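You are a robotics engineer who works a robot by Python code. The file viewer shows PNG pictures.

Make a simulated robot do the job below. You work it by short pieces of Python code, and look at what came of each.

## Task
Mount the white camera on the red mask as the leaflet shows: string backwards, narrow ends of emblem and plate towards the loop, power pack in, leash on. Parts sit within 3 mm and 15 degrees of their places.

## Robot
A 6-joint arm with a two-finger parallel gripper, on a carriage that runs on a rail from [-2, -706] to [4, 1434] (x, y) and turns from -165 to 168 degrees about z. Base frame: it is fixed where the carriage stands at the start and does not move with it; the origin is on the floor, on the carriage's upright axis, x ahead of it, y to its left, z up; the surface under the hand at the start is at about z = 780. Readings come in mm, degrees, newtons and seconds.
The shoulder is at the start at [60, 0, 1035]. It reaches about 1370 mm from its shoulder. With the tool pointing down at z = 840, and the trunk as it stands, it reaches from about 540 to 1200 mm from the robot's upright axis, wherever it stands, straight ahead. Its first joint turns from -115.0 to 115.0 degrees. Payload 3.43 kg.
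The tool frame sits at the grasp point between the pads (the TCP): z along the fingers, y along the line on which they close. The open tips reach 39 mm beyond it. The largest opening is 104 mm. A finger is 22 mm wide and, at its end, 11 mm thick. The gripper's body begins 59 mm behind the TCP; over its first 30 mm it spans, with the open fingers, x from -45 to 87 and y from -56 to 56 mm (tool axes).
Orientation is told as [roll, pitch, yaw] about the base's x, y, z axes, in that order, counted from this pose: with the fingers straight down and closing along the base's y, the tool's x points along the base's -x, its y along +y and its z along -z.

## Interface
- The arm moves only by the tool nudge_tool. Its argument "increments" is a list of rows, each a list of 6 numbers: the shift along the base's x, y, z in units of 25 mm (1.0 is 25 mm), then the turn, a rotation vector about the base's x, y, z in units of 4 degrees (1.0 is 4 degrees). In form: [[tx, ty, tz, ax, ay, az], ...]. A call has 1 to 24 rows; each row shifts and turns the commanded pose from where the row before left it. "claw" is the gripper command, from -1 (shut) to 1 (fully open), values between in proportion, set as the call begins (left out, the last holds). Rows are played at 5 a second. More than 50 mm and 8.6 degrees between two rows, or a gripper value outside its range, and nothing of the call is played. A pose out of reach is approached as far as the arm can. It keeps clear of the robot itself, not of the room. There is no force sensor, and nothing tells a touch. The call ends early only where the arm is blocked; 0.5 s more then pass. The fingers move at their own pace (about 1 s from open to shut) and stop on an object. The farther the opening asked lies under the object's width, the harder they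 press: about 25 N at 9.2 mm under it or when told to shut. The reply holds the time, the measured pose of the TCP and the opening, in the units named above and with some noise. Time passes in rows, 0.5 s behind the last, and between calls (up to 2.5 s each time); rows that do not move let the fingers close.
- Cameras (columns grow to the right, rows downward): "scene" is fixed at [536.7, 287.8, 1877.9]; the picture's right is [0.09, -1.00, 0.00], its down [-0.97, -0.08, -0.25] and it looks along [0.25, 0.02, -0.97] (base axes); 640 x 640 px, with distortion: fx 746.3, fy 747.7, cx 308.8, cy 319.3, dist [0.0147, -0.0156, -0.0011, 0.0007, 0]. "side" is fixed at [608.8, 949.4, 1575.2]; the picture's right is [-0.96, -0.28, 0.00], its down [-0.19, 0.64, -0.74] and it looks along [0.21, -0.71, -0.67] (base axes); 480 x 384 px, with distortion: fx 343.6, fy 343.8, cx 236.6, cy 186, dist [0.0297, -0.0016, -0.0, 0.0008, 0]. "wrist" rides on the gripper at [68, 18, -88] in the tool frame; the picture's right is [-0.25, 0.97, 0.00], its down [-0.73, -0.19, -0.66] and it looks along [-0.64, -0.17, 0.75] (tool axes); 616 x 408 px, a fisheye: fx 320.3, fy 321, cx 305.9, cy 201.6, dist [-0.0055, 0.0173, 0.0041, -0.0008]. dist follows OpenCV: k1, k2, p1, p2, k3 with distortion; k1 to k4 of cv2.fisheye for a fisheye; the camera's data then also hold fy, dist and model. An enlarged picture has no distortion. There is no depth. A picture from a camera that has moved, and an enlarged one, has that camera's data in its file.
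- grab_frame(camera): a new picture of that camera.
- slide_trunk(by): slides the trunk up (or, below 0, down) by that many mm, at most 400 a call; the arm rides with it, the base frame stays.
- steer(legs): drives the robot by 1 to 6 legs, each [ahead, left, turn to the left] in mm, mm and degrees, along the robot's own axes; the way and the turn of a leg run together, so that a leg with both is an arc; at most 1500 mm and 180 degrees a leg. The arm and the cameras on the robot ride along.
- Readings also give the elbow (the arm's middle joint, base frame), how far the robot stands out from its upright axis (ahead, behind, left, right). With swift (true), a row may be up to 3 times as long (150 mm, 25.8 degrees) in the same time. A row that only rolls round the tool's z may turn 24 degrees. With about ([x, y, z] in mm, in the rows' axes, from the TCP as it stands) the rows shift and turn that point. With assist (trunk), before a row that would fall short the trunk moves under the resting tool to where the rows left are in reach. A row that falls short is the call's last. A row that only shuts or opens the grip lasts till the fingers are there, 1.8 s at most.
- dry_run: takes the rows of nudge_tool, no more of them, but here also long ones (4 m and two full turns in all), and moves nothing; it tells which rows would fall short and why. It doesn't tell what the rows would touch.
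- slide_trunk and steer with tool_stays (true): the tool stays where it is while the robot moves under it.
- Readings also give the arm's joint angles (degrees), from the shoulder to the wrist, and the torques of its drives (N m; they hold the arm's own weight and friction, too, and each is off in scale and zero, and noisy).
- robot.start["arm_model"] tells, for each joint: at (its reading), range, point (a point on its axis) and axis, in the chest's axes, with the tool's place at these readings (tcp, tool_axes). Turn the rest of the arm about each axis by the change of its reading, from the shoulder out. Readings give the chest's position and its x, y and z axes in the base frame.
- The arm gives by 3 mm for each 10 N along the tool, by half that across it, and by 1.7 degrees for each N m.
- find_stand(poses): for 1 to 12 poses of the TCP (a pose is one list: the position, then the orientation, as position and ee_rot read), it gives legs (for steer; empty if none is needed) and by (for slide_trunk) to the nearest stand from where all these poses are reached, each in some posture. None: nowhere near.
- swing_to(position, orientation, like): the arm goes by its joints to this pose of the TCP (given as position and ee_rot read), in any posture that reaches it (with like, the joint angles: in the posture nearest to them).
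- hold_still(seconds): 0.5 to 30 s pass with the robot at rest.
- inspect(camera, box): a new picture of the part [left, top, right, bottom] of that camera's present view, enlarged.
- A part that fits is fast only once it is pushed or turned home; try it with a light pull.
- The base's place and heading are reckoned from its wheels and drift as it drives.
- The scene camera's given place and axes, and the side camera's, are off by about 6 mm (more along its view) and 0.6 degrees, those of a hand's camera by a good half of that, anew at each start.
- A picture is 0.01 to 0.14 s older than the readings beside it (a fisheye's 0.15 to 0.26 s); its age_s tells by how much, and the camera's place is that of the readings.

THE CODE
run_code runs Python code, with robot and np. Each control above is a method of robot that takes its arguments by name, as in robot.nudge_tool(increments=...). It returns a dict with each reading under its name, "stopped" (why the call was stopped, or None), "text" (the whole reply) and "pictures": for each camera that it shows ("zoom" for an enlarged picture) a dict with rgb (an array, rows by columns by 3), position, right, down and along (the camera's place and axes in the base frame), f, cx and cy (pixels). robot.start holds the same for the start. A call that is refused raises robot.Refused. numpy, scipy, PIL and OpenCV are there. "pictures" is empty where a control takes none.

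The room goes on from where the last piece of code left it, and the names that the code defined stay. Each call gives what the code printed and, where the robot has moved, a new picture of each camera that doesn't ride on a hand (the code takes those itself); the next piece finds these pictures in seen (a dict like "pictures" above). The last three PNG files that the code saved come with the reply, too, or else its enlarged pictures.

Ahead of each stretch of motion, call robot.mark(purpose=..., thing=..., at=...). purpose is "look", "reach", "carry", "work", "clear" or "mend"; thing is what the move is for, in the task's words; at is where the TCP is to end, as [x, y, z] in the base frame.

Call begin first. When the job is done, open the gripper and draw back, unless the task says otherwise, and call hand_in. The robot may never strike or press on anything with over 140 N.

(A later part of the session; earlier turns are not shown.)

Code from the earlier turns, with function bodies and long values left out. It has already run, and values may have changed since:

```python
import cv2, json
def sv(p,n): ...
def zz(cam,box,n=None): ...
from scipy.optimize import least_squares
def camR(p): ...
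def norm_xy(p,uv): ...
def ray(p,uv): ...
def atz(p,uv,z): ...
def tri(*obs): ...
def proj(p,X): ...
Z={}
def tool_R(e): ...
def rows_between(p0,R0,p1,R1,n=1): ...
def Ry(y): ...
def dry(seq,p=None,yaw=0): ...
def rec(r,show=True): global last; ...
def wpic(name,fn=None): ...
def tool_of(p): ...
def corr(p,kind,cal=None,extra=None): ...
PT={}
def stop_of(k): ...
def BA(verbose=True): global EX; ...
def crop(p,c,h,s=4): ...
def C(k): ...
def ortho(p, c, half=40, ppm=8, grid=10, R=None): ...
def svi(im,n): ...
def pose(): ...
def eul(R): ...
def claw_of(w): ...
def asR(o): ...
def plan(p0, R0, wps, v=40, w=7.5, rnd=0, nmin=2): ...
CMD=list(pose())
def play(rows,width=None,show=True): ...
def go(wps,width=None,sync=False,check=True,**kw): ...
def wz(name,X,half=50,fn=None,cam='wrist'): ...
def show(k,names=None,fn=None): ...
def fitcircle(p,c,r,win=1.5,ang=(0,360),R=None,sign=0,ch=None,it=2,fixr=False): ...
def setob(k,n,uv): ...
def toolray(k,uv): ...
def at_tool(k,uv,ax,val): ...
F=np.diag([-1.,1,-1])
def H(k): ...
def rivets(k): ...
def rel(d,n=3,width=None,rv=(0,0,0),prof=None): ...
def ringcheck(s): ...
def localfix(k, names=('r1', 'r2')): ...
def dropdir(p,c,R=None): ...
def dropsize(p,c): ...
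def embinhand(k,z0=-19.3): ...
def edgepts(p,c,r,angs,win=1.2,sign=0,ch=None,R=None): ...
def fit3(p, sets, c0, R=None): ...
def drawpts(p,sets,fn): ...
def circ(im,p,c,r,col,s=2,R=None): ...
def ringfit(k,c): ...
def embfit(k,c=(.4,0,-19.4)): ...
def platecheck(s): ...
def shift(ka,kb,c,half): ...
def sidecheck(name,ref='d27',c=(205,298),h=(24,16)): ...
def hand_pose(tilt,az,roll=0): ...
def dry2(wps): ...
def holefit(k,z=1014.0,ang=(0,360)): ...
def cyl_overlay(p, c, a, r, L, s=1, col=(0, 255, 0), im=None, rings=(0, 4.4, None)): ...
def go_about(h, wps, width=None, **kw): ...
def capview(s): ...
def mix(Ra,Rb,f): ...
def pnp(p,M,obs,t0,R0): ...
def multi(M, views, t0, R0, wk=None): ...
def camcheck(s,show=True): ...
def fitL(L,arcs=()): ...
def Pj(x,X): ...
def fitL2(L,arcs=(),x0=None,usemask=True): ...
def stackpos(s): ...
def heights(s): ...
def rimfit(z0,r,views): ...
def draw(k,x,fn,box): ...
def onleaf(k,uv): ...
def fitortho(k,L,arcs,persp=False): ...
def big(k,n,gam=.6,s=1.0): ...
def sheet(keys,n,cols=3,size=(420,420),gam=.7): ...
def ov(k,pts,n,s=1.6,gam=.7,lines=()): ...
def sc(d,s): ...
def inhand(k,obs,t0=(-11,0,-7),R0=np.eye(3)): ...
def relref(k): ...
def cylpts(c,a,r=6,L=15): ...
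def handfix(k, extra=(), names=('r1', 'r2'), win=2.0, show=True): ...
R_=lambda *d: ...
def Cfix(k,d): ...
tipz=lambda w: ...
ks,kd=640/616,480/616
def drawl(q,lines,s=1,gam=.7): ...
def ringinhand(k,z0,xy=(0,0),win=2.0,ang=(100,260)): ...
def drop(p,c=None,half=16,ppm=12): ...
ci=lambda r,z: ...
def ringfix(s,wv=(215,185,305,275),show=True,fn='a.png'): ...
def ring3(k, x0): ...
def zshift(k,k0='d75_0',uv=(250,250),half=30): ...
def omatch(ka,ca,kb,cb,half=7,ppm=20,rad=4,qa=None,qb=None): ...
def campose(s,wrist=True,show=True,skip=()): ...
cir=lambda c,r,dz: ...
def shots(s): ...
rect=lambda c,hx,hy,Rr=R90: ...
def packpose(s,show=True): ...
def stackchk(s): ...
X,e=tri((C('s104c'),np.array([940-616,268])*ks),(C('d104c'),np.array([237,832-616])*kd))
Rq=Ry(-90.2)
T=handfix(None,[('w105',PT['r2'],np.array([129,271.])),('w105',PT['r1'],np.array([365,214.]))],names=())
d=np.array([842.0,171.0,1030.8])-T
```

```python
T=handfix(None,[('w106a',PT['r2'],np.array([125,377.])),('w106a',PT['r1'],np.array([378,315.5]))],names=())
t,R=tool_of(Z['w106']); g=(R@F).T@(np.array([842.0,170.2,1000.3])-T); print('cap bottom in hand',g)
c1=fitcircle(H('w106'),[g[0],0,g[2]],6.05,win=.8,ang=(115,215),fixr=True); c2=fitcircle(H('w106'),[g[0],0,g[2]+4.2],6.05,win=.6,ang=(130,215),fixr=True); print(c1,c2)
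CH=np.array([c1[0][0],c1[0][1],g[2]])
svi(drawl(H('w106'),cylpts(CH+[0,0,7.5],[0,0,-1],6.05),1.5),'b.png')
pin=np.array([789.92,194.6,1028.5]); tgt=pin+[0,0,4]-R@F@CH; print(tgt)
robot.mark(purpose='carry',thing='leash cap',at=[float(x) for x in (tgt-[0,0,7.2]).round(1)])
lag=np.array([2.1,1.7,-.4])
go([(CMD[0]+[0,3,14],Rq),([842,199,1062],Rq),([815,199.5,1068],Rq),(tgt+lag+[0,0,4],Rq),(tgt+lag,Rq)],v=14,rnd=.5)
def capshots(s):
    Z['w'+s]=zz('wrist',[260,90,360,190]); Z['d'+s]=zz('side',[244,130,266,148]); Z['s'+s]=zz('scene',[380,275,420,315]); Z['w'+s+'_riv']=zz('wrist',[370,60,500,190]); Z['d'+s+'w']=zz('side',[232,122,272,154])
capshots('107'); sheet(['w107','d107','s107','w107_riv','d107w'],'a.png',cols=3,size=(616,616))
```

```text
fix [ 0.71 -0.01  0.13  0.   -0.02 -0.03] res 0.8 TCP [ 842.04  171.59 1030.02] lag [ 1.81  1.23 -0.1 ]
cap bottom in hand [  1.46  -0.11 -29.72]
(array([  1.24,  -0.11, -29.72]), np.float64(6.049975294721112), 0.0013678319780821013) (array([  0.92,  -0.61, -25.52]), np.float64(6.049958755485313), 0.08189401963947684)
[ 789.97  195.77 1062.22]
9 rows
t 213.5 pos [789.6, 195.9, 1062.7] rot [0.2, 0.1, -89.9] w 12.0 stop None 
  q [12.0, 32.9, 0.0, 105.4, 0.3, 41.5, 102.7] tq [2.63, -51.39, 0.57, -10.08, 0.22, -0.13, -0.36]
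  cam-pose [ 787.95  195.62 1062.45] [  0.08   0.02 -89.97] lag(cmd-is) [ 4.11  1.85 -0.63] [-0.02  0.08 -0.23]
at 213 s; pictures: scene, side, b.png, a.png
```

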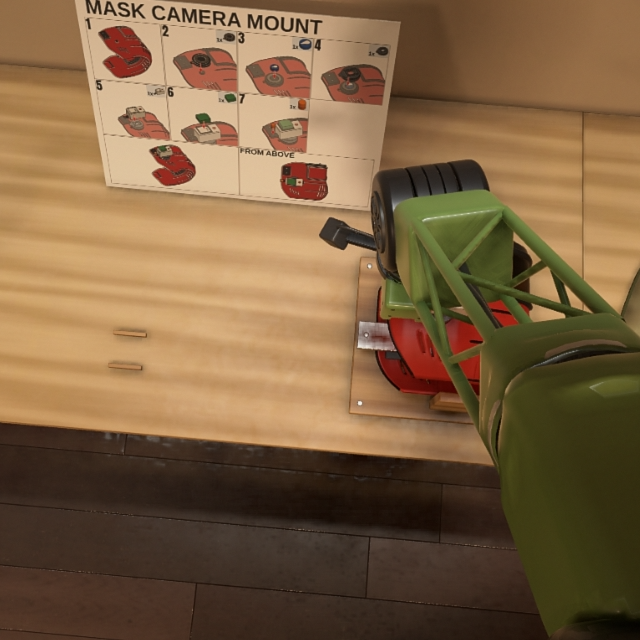

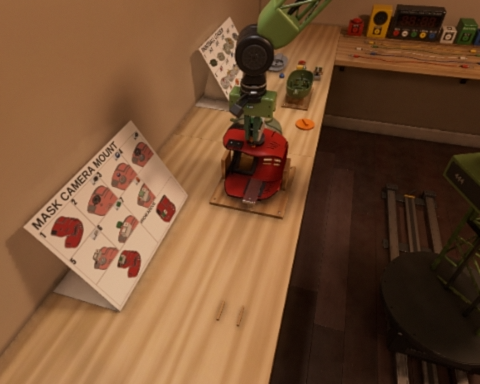

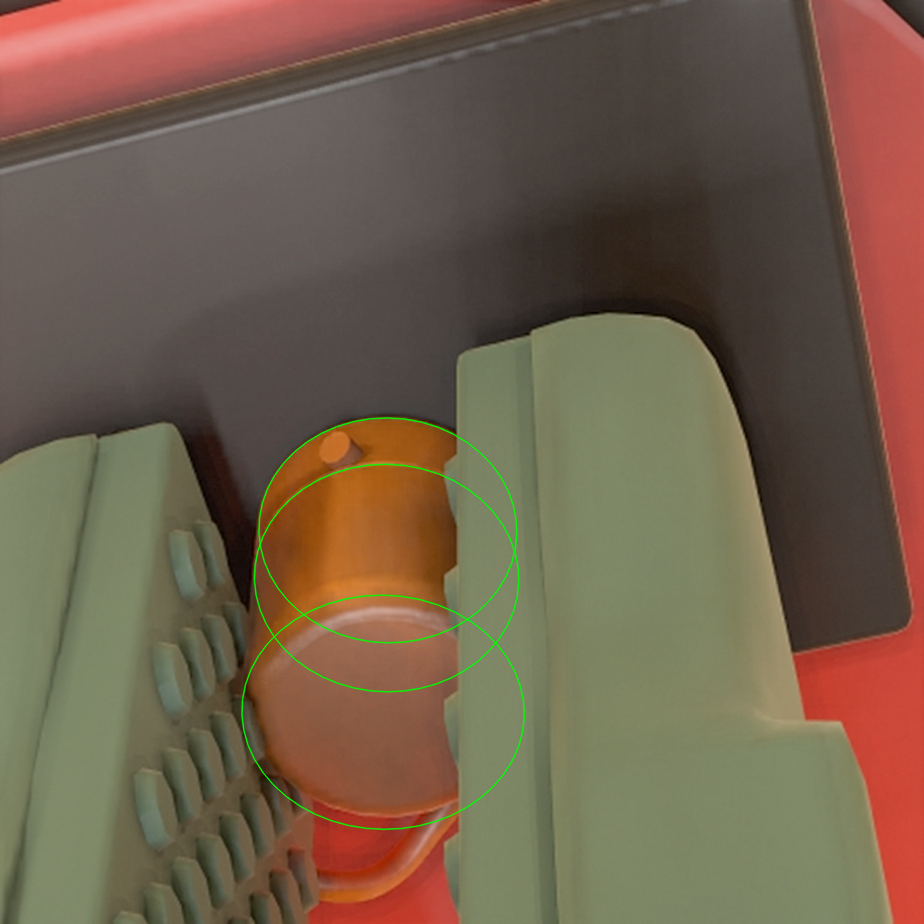

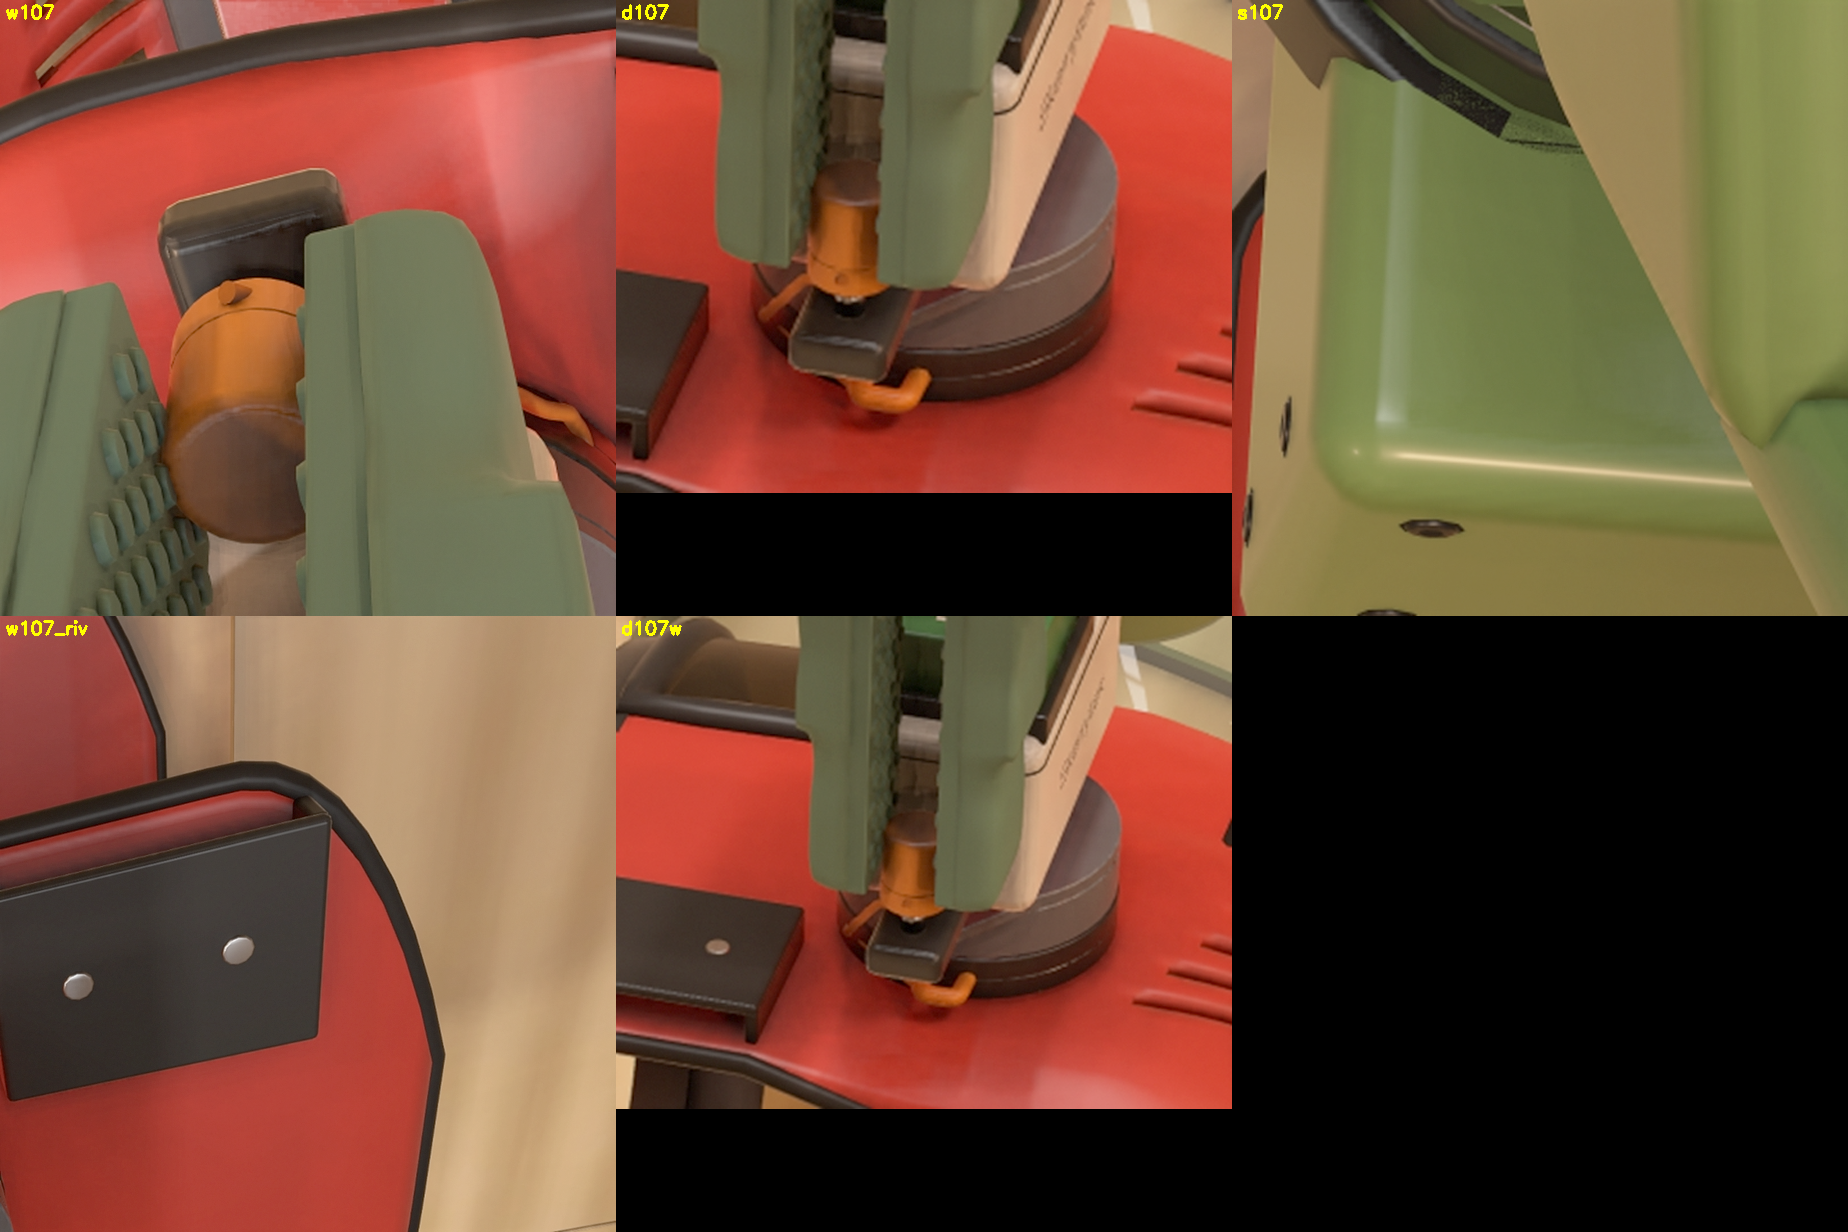

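```python
T=handfix('w107_riv'); t,R=tool_of(Z['w107']); print('cap bottom via rivets',T+R@F@CH)
# side camera: follow the cap from where it stood on the block
def capside(k,guess):
    A=np.array([842.04,170.35,1000.3]); p0=C('d106'); p1=C(k)
    def patch(p,c):
        o=np.array(p['position']); n=(o-c)/np.linalg.norm(o-c); u=np.cross([0,0,1.],n); u/=np.linalg.norm(u); v=np.cross(n,u); return np.c_[v,u,n]
    R0=patch(p0,A); R1=patch(p1,guess)
    a=ortho(p0,A+[0,0,0],7,20,0,R0).astype(np.float32); b=ortho(p1,guess,9,20,0,R1).astype(np.float32)
    return a,b,R1
g=T+R@F@CH; a,b,R1=capside('d107',g)
svi(np.hstack([cv2.resize(np.pad(a,((40,40),(40,40),(0,0))).astype(np.uint8),None,fx=2,fy=2),cv2.resize(b.astype(np.uint8),None,fx=2,fy=2)]),'b.png')
th=np.linspace(0,2*np.pi,65); cr=lambda c,r: np.c_[c[0]+r*np.cos(th),c[1]+r*np.sin(th),c[2]+0*th]
Z['d107z']=zz('side',[248,137,258,145])
q=Cfix('w107',T-t)
print('tab',tri((C('s92'),(47,293)),(C('d92'),(182*0+143,203))))
ims=[drawl(C('d107'),[cr(g,6.05),cr(g+[0,0,4.2],6.05),cr(pin,2)],2),drawl(C('d106'),[cr([842.04,170.35,1000.3],6.05),cr([842.04,170.35,1004.5],6.05),cr(pin,2)],2)]
svi(np.hstack(ims),'a.png')
q2=C('w98b'); dp=pin-atz(q2,near('w95b','w98b',np.array([215.6,107]),16,40),1028.5); q2=Cfix('w98b',dp)
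svi(np.hstack([(255*(ortho(qq,[789.92,197,1025.2],12,30,0)/255.)**.6).astype(np.uint8) for qq in(q2,q,C('s92'))]),'c.png'); print(dp)
```

```text
r1 [-1.54 -1.08  0.  ] 2.02 0.04
  r2 [-1.5  -1.11  0.  ] 2.03 0.04
  fix [ 1.5   1.09  0.02  0.01 -0.01  0.01] res 0.2 TCP [ 789.45  196.71 1062.47] lag [ 2.62  0.76 -0.64]
cap bottom via rivets [ 789.38  195.48 1032.75]
tab (array([ 795.53,  202.06, 1024.69]), [0.4, 0.4])
[ 1.2  -0.51  0.  ]
at 213 s; pictures: b.png, a.png
```

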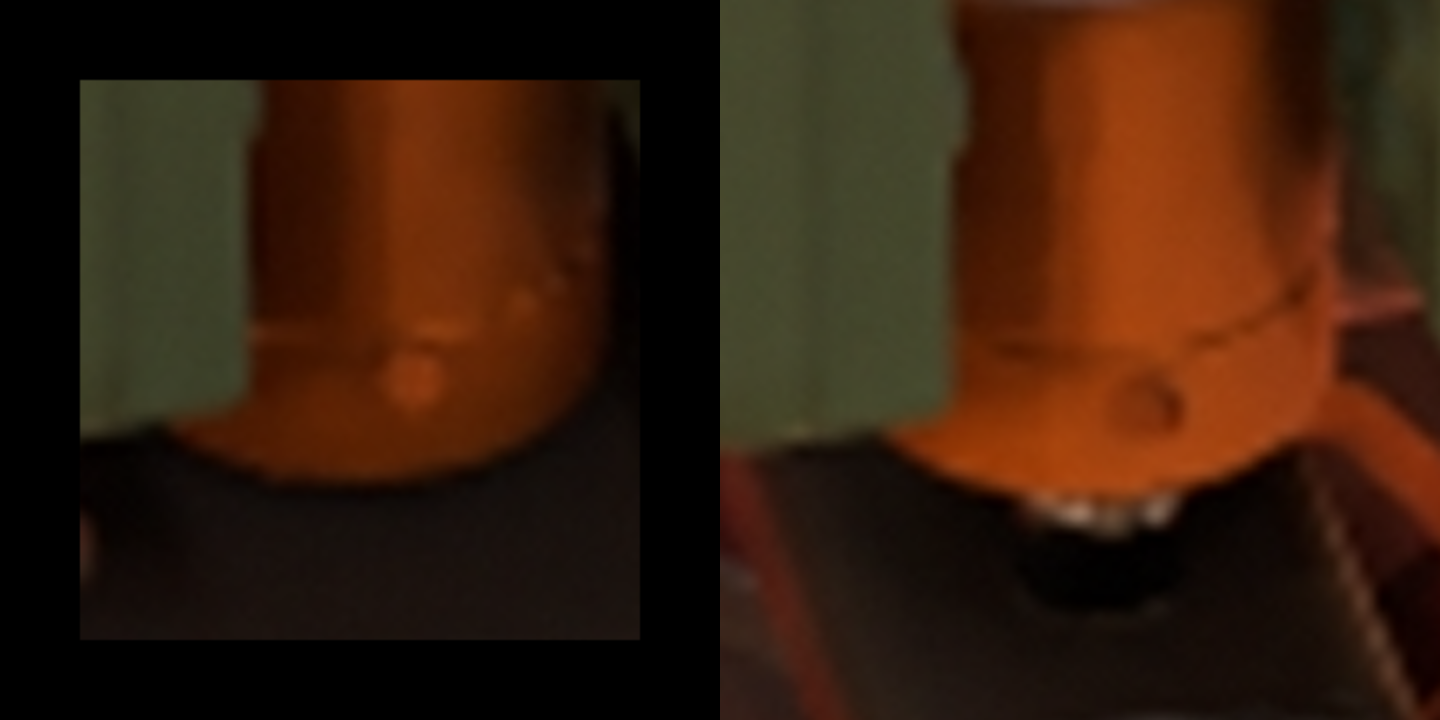

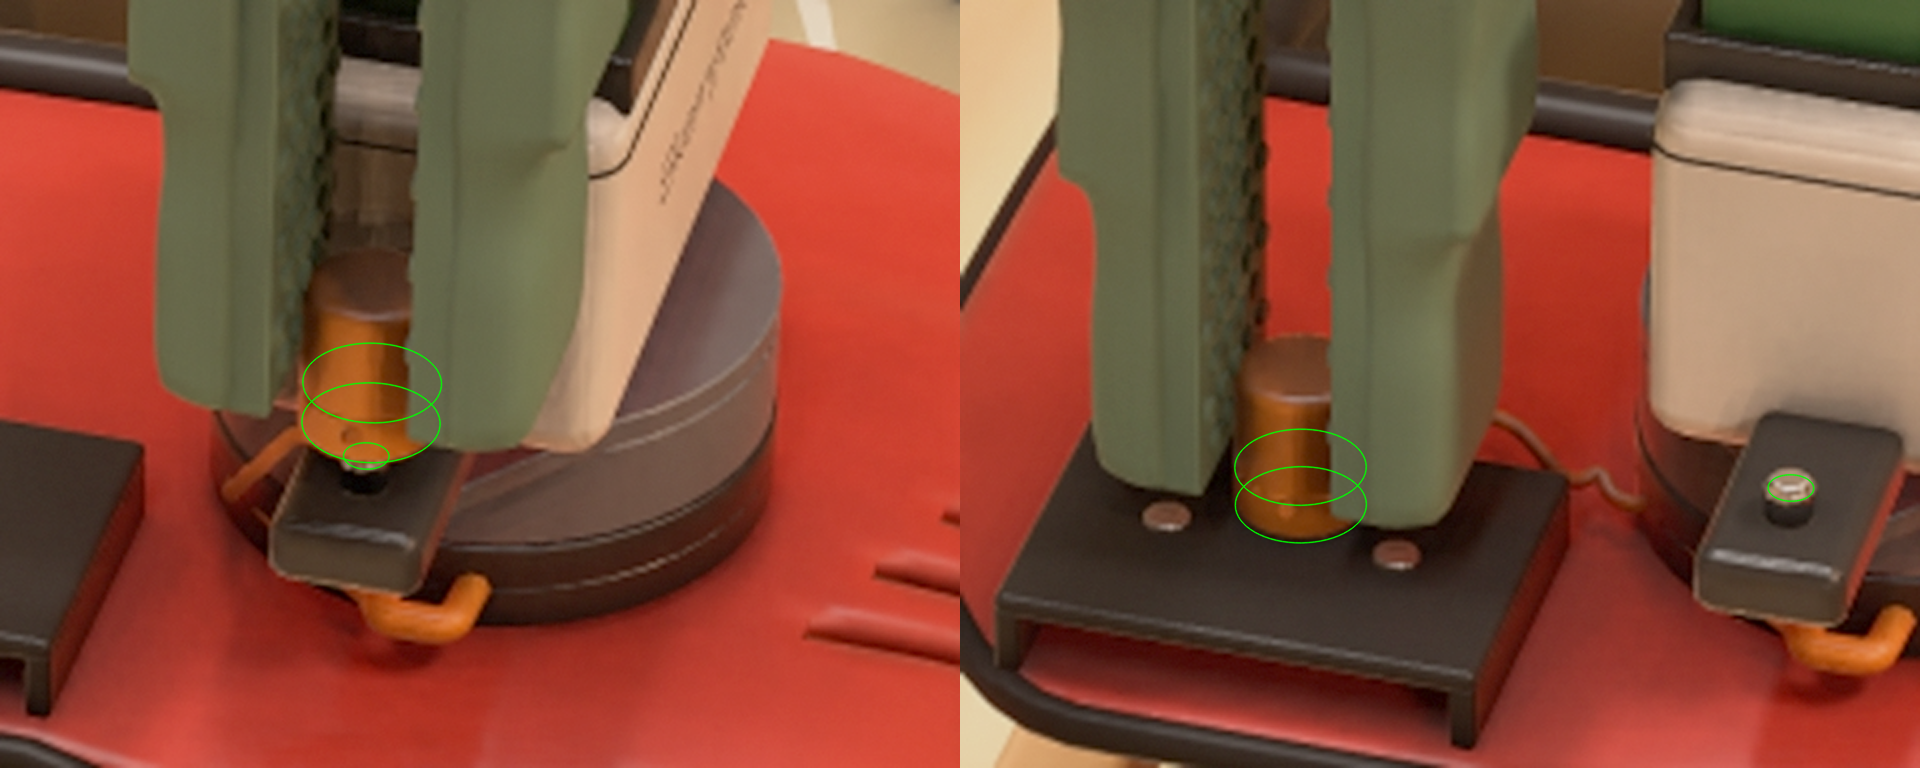

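```python
play([R_(.25,-.6,-1.3),R_(.1,-.15,-1.7)])
def capfix(s):
    capshots(s); T=handfix('w'+s+'_riv',show=False); t,R=tool_of(Z['w'+s]); g=T+R@F@CH
    print('cap bottom',g,'off pin',g-pin,'slip',near('w107','w'+s,(235,310),22,12)-(235,310))
    q=Cfix('w'+s,T-t)
    im1=drawl(C('d'+s),[cr(g,6.05),cr(pin,2)],1.5); im2=drawl(q,[np.array([[783.2,202.9,1024.6],[796.6,202.9,1024.6]]),cr(pin,2),cr(g,6.05)],576/616)
    svi(np.hstack([im1,im2[:576]]),'a.png')
    print('tab end (side)',near('d107','d'+s,(170,278),14,15)-(170,278),'loop',near('d107','d'+s,(212,305),12,15)-(212,305),'body corner',near('d107','d'+s,(315,70),14,15)-(315,70))
    return g
g=capfix('108')
```

```text
t 214.2 pos [790.0, 196.5, 1059.0] rot [0.2, 0.1, -89.9] w 12.0 stop None 
  q [12.0, 33.0, 0.0, 105.6, 0.3, 41.2, 102.7] tq [2.28, -52.17, 0.69, -11.11, 0.17, -0.05, -0.43]
  cam-pose [ 789.4   195.96 1060.21] [  0.14   0.12 -89.92] lag(cmd-is) [ 3.02  0.76 -1.39] [-0.12  0.14 -0.28]
cap bottom [ 789.48  195.71 1029.74] off pin [-0.44  1.11  1.24] slip [-2.1   4.03]
tab end (side) [ 0.2  -0.07] loop [-0.1  -0.01] body corner [-0.11 -0.18]
at 214 s; pictures: scene, side, a.png
```

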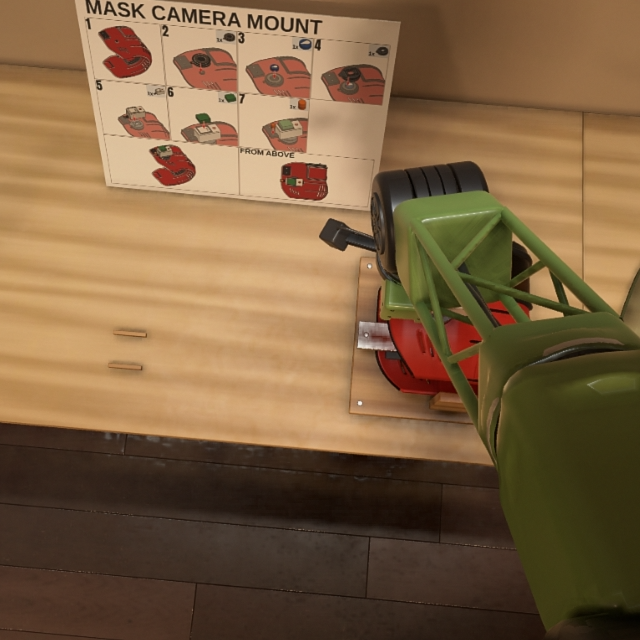

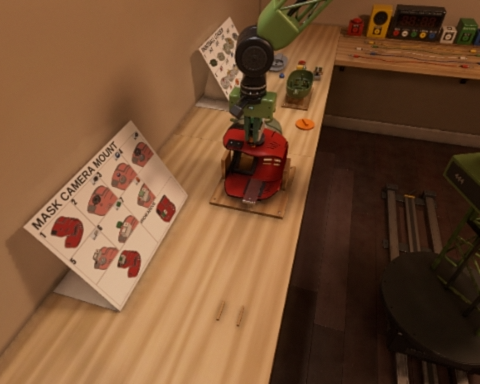

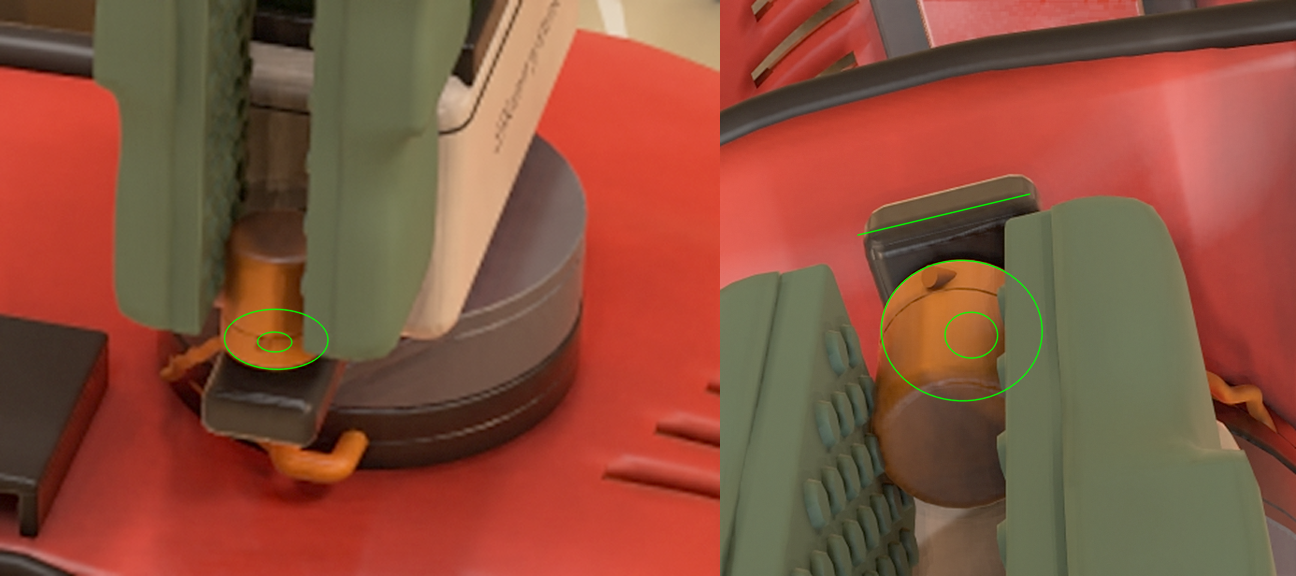

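```python
play([R_(.35,-.9,-.2)])
g=capfix('109')
```

```text
t 215.4 pos [790.3, 194.6, 1059.8] rot [0.2, 0.1, -89.9] w 12.0 stop None 
  q [12.1, 33.1, 0.0, 105.5, 0.3, 41.2, 102.6] tq [1.49, -52.67, 0.78, -9.94, 0.07, -0.15, -0.31]
  cam-pose [ 790.22  193.44 1060.03] [  0.09   0.12 -89.85] lag(cmd-is) [ 2.54  2.39 -1.4 ] [-0.12  0.09 -0.35]
cap bottom [ 791.14  189.71 1025.64] off pin [ 1.22 -4.89 -2.86] slip [-11.51  11.06]
tab end (side) [-0.23 -0.01] loop [-0.04 -0.03] body corner [-0.09 -0.18]
at 215 s; pictures: scene, side, a.png
```

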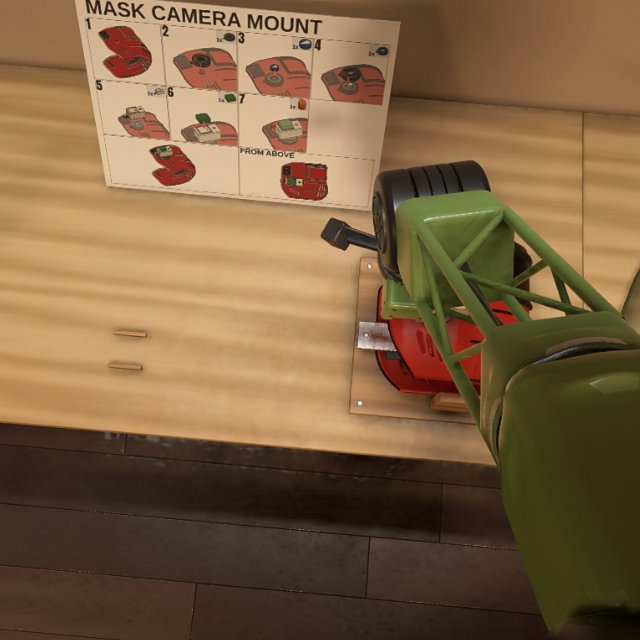

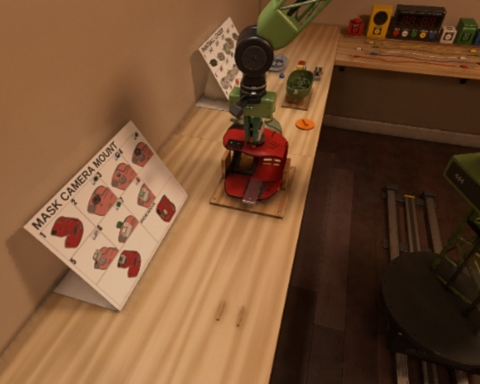

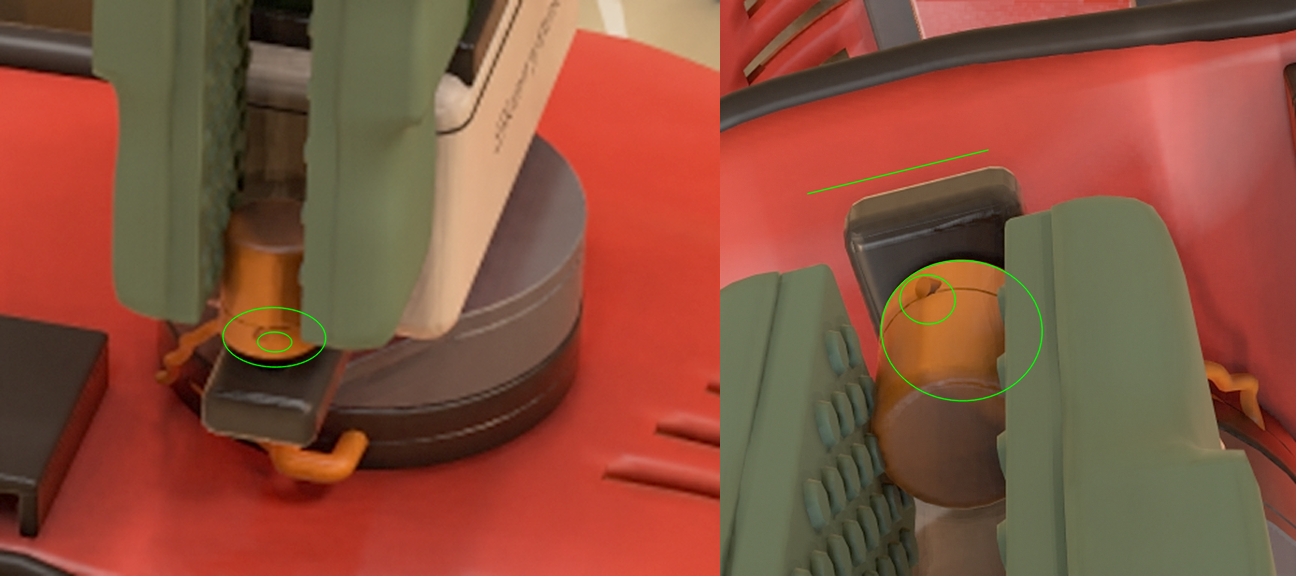

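```python
T108=handfix('w108_riv',show=False); q108=Cfix('w108_riv',T108-tool_of(Z['w108_riv'])[0]); RV={n:proj(q108,PT[n])[0] for n in('r1','r2')}
g108=T108+tool_of(Z['w108'])[1]@F@CH
def capfix(s,new=True,fn='a.png'):
    if new: capshots(s)
    k='w'+s+'_riv'; uv={n:near('w108_riv',k,RV[n],24,40) for n in RV}
    ut=np.array([255.,212]); q8=Cfix('w108',T108-tool_of(Z['w108'])[0]); Xt=atz(q8,ut,1023.5); vt=near('w108','w'+s,ut,26,45)
    uf=np.array([232.,226]); Xf=atz(C('d108'),uf,1036); vf=near('d108','d'+s,uf,16,25)
    t,R=tool_of(Z[k])
    def f(x):
        q=Cfix(k,x); out=[(proj(q,PT[n])[0]-uv[n])/1.0 for n in RV]
        out.append((proj(C('d'+s),Xf+(t+x-T108))[0]-vf)/.7); out.append((proj(Cfix('w'+s,x),Xt)[0]-vt)/4)
        return np.concatenate(out)
    r=least_squares(f,np.zeros(3),loss='soft_l1'); T=t+r.x; g=g108+T-T108
    print('cap bottom',g.round(2),'off pin',(g-pin).round(2),'res',r.fun.round(1))
    q=Cfix('w'+s,r.x)
    im1=drawl(C('d'+s),[cr(g,6.05),cr(pin,2)],1.5); im2=drawl(q,[np.array([[783.2,202.9,1024.6],[796.6,202.9,1024.6]]),cr(pin,2),cr(g,6.05)],576/616)
    svi(np.hstack([im1,im2[:576]]),fn)
    print('tab end (side)',near('d107','d'+s,(160,283),12,15)-(160,283),'loop',near('d107','d'+s,(212,305),12,15)-(212,305),'body corner',near('d107','d'+s,(315,70),14,15)-(315,70))
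    return g
g=capfix('109',False)
```

```text
cap bottom [ 790.49  194.62 1030.28] off pin [0.57 0.02 1.78] res [-0.1  0.2  0.7 -0.5 -3.8  0.2  2.4 -1.8]
tab end (side) [-0.11  0.04] loop [-0.04 -0.03] body corner [-0.09 -0.18]
at 215 s; pictures: a.png
```

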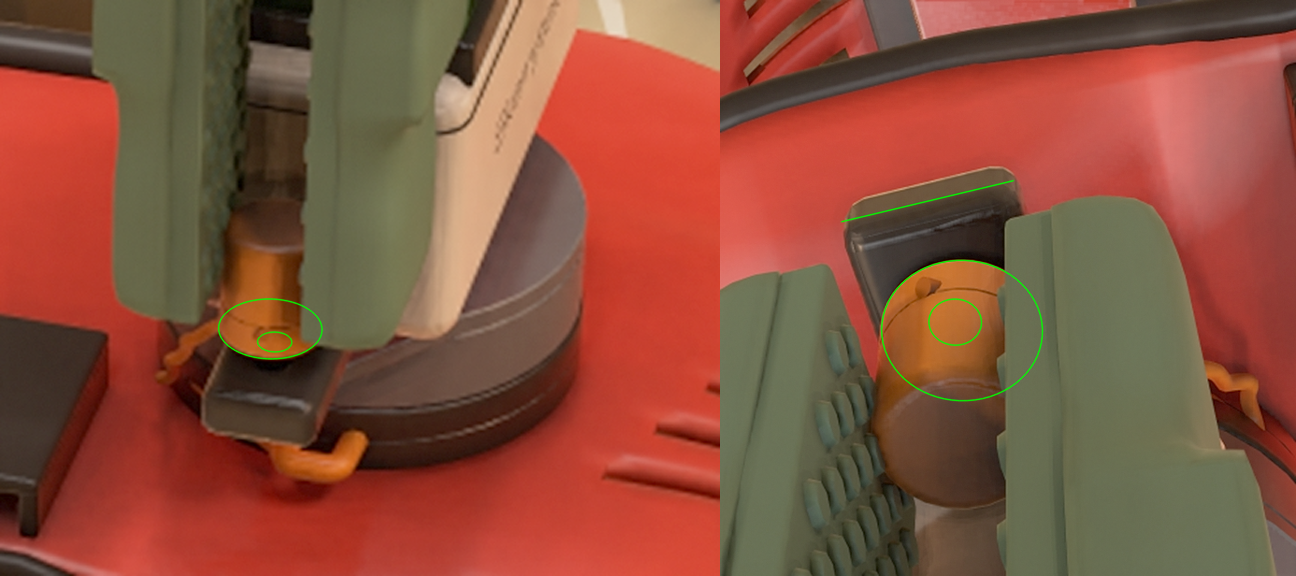

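```python
play([R_(-.15,0,-1.3),R_(0,0,-1.5),R_(0,0,-1.2)])
g=capfix('110')
```

```text
t 216.3 pos [791.0, 194.1, 1054.7] rot [0.2, 0.1, -89.9] w 12.0 stop None 
  q [12.1, 33.3, 0.0, 105.7, 0.3, 40.8, 102.6] tq [1.67, -52.12, 0.04, -9.73, -0.05, -0.14, -0.14]
  cam-pose [ 790.34  194.73 1056.15] [  0.2    0.16 -89.97] lag(cmd-is) [ 2.27  1.09 -1.52] [-0.16  0.2  -0.23]
cap bottom [ 790.24  194.04 1025.56] off pin [ 0.32 -0.56 -2.94] res [ 0.7  0.1  0.5  0.4 -0.6 -0.5 -0.9 -0.4]
tab end (side) [-0.56  0.  ] loop [-0.09 -0.01] body corner [-0.07 -0.13]
at 216 s; pictures: scene, side, a.png
```

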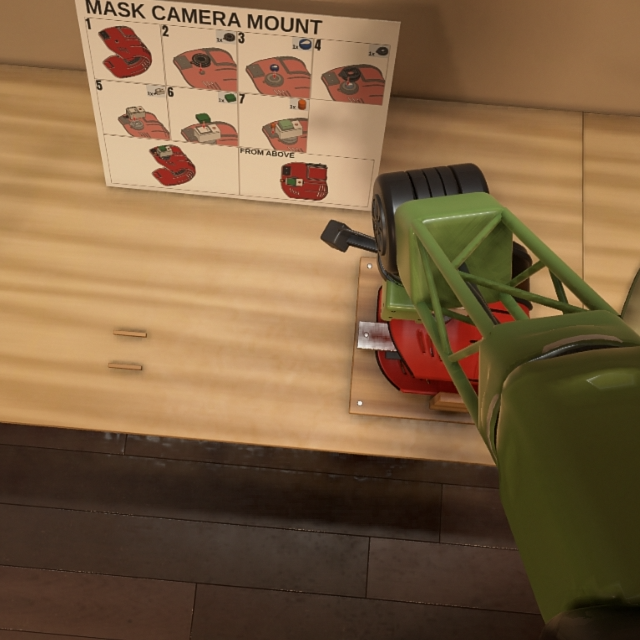

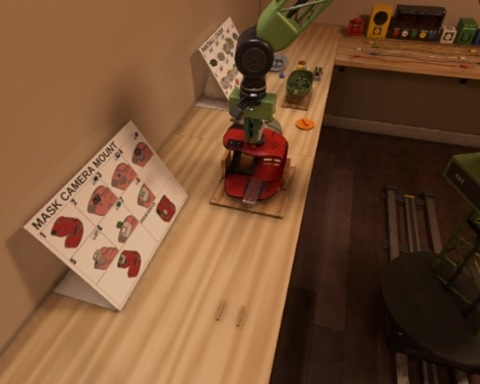

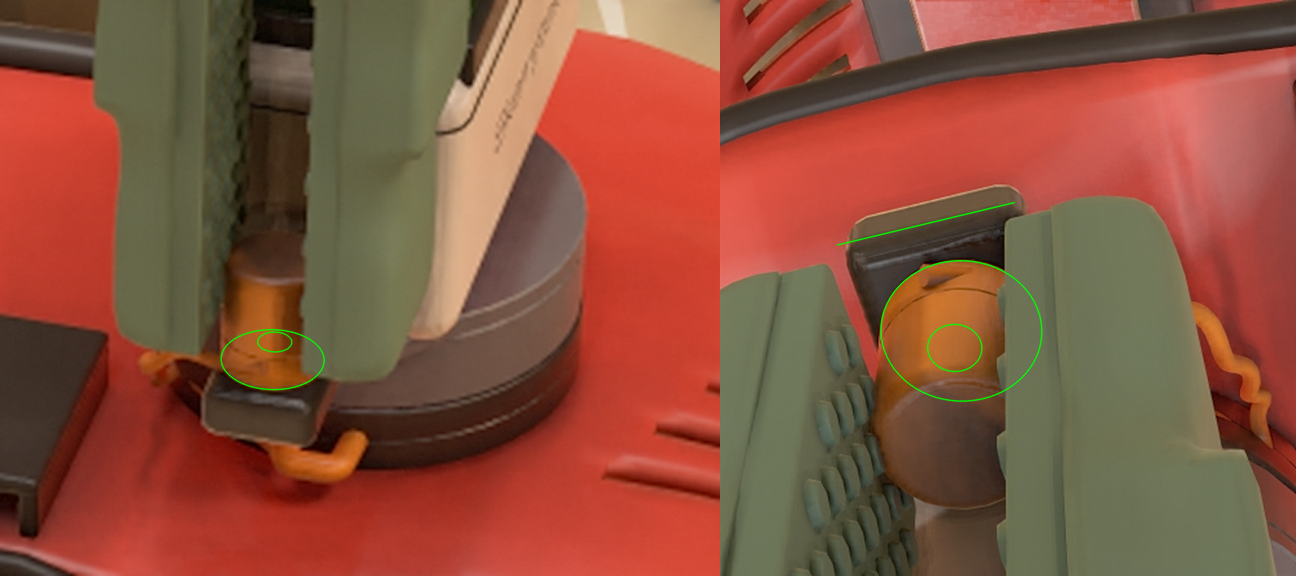

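```python
play([R_(-.15,.3,-1.3)])
g=capfix('111',fn='b.png')
if last['joint torques'][1]<-48.5:
    play([R_(-.1,0,-1.1)]); g=capfix('112')
```

```text
t 216.6 pos [791.1, 194.1, 1054.7] rot [0.2, 0.1, -89.9] w 12.0 stop None 
  q [12.1, 33.3, 0.0, 105.7, 0.3, 40.7, 102.6] tq [1.32, -49.32, 0.9, -9.51, 0.03, -0.2, -0.31]
  cam-pose [ 790.26  194.71 1056.16] [  0.21   0.15 -89.97] lag(cmd-is) [ 2.2   1.41 -2.84] [-0.15  0.21 -0.23]
cap bottom [ 789.86  194.33 1025.6 ] off pin [-0.06 -0.27 -2.9 ] res [-0.4  0.1  0.   0.1  1.9 -0.1 -2.4  0.4]
tab end (side) [4.31 1.92] loop [-0.03  0.1 ] body corner [-0.02  0.3 ]
t 217.0 pos [791.2, 194.6, 1054.9] rot [0.1, 0.0, -90.0] w 12.0 stop None 
  q [12.1, 33.4, 0.0, 105.6, 0.2, 41.0, 102.7] tq [3.13, -48.22, 0.77, -10.73, 0.02, -0.86, -0.53]
  cam-pose [ 789.02  196.16 1054.77] [  0.01   0.1  -90.  ] lag(cmd-is) [ 3.34 -0.03 -2.55] [-0.1   0.01 -0.2 ]
cap bottom [ 790.32  194.   1025.07] off pin [ 0.4  -0.6  -3.43] res [-1.1 -0.1 -1.7  0.3  2.8  0.7  3.9 -1.6]
tab end (side) [3.11 2.06] loop [-0.21  0.12] body corner [-1.    1.01]
at 217 s; pictures: scene, side, b.png, a.png
```

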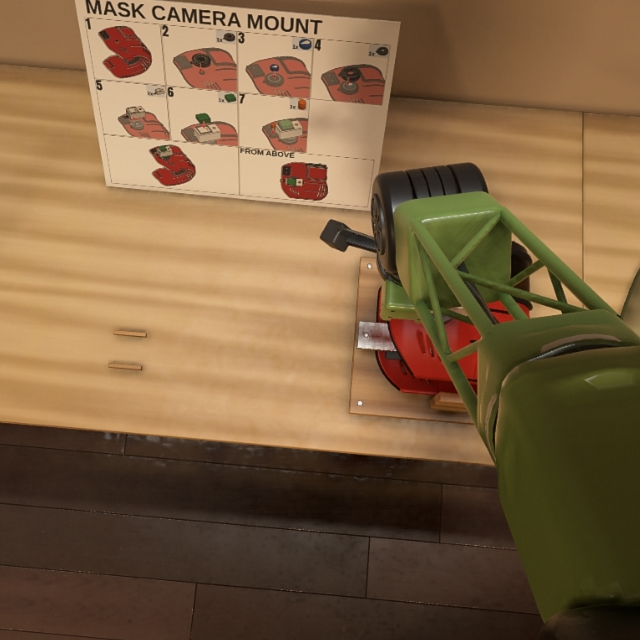

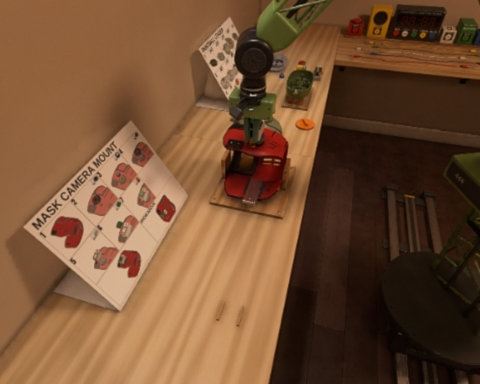

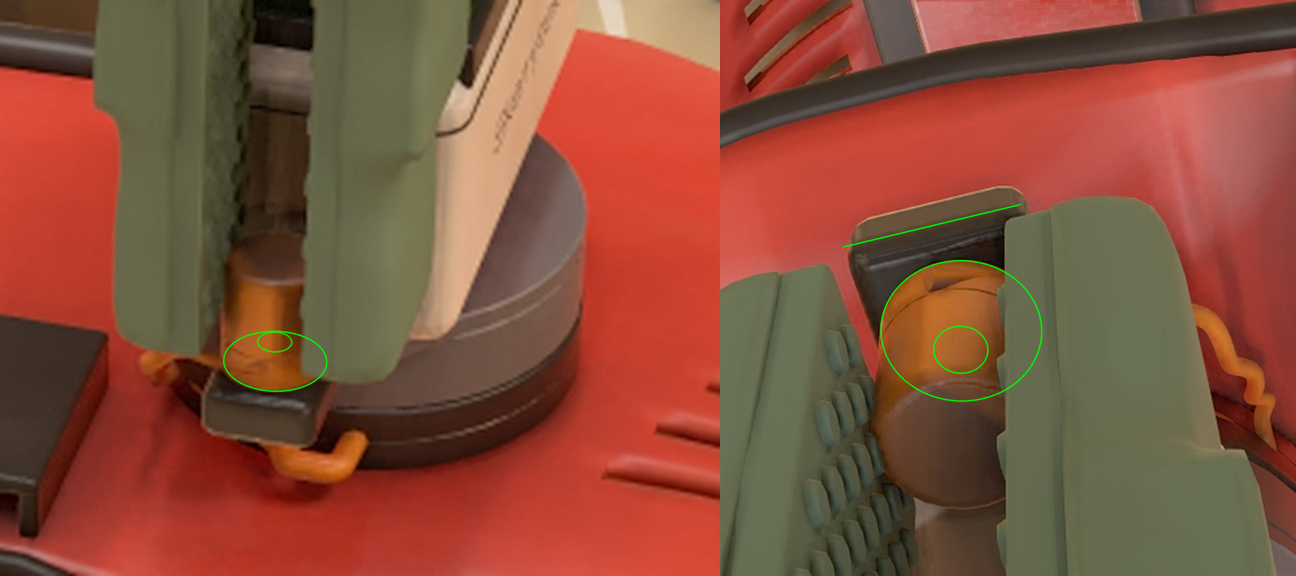

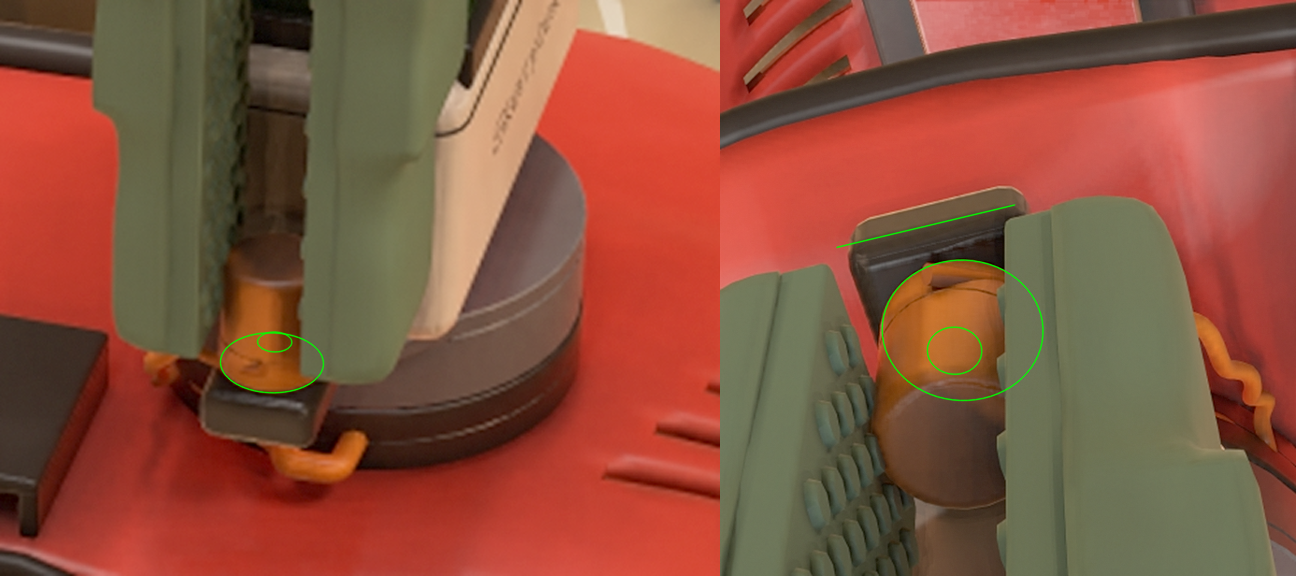

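```python
def tabchk(s):
    Z['d'+s]=zz('side',[244,130,266,148]); Z['w'+s]=zz('wrist',[260,90,360,190])
    print(' tab low edge',near('d107','d'+s,(150,288),12,8)-(150,288),'body corner',near('d107','d'+s,(315,70),14,15)-(315,70),'logo',near('d107','d'+s,(350,70),18,8)-(350,70),'loop',near('d107','d'+s,(222,305),10,8)-(222,305),'| tab in wrist',near('w111','w'+s,(200,235),24,25)-(200,235),'finger',near('d111','d'+s,(250,245),16,15)-(250,245))
tabchk('112')
play([R_(-.1,0,1.2),R_(0,0,1.1)]); tabchk('113')
play([R_(0,0,1.3)]); tabchk('114')
sheet(['d114','w114'],'a.png',cols=2,size=(616,616))
```

```text
tab low edge [3.08 2.11] body corner [-1.  1.] logo [-0.1   0.05] loop [-0.15  0.05] | tab in wrist [ 0.89 -0.03] finger [-1.19  0.66]
t 217.7 pos [791.3, 194.4, 1055.2] rot [-0.1, 0.3, -90.0] w 12.0 stop None 
  q [12.2, 33.3, 0.0, 105.6, 0.5, 41.0, 102.4] tq [3.04, -51.93, 1.57, -12.29, -0.54, -0.88, -0.27]
  cam-pose [ 789.66  195.88 1055.09] [ -0.03   0.18 -89.99] lag(cmd-is) [ 2.6   0.25 -0.57] [-0.18 -0.03 -0.21]
 tab low edge [ 0.13 -0.08] body corner [-0.92 -0.79] logo [-0.14 -0.31] loop [-0.24 -0.12] | tab in wrist [21.07  0.01] finger [-1.25 -1.02]
t 218.0 pos [791.1, 194.2, 1055.1] rot [-0.1, 0.3, -90.0] w 12.0 stop None 
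  q [12.2, 33.3, 0.0, 105.6, 0.5, 41.0, 102.4] tq [4.55, -54.21, 0.66, -12.05, -0.36, -0.04, -0.37]
  cam-pose [ 789.52  195.72 1055.34] [  0.     0.21 -89.98] lag(cmd-is) [2.74 0.4  0.48] [-0.21  0.   -0.22]
 tab low edge [ 0.37 -0.17] body corner [-0.9  -0.79] logo [-0.14 -0.4 ] loop [-0.27 -0.13] | tab in wrist [20.56 -0.09] finger [-1.48 -1.31]
at 218 s; pictures: scene, side, a.png
```

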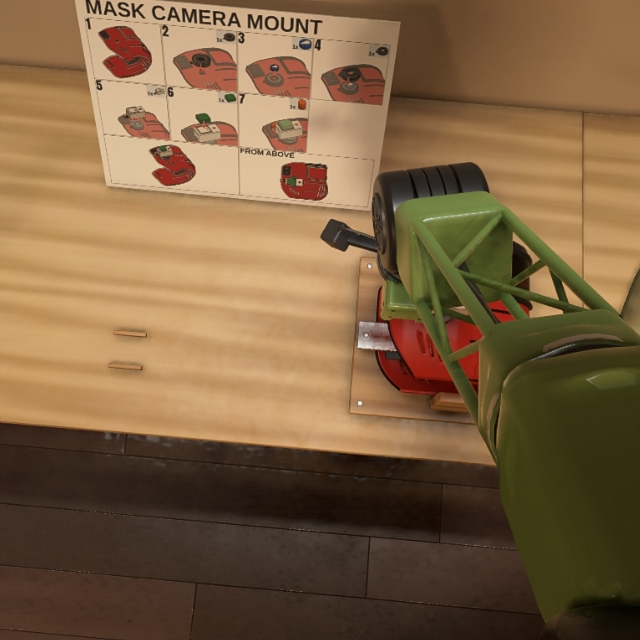

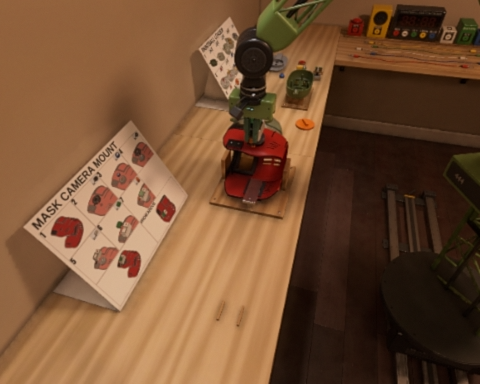

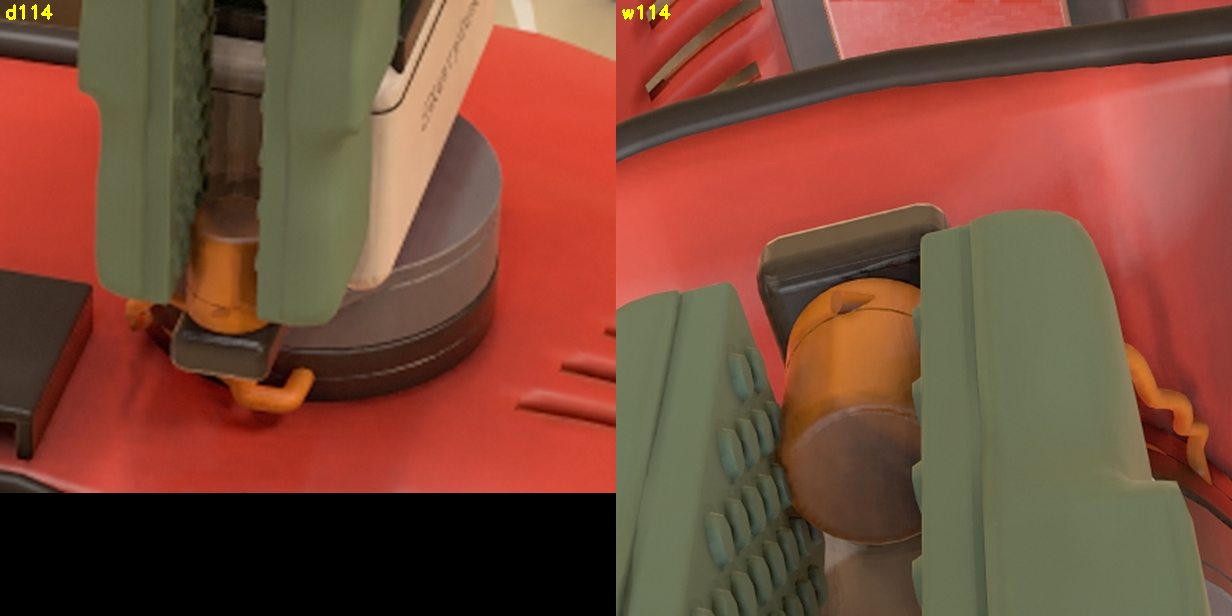

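```python
play([R_(-.15,-.5,.4)]); tabchk('115')
```

```text
t 218.4 pos [791.0, 194.2, 1055.1] rot [0.2, 0.3, -90.0] w 12.0 stop None 
  q [12.2, 33.3, 0.0, 105.7, 0.6, 40.9, 102.3] tq [5.01, -54.23, 0.14, -10.68, -0.32, -0.17, -0.43]
  cam-pose [ 789.44  195.68 1055.38] [  0.06   0.26 -89.96] lag(cmd-is) [ 2.68 -0.05  0.85] [-0.26  0.06 -0.24]
 tab low edge [-1.39 -1.87] body corner [-0.17 -1.49] logo [ 0.27 -0.51] loop [-0.18 -0.28] | tab in wrist [19.76 -0.05] finger [-0.16 -2.13]
at 218 s; pictures: scene, side, 994_zoom.png, 995_zoom.png
```

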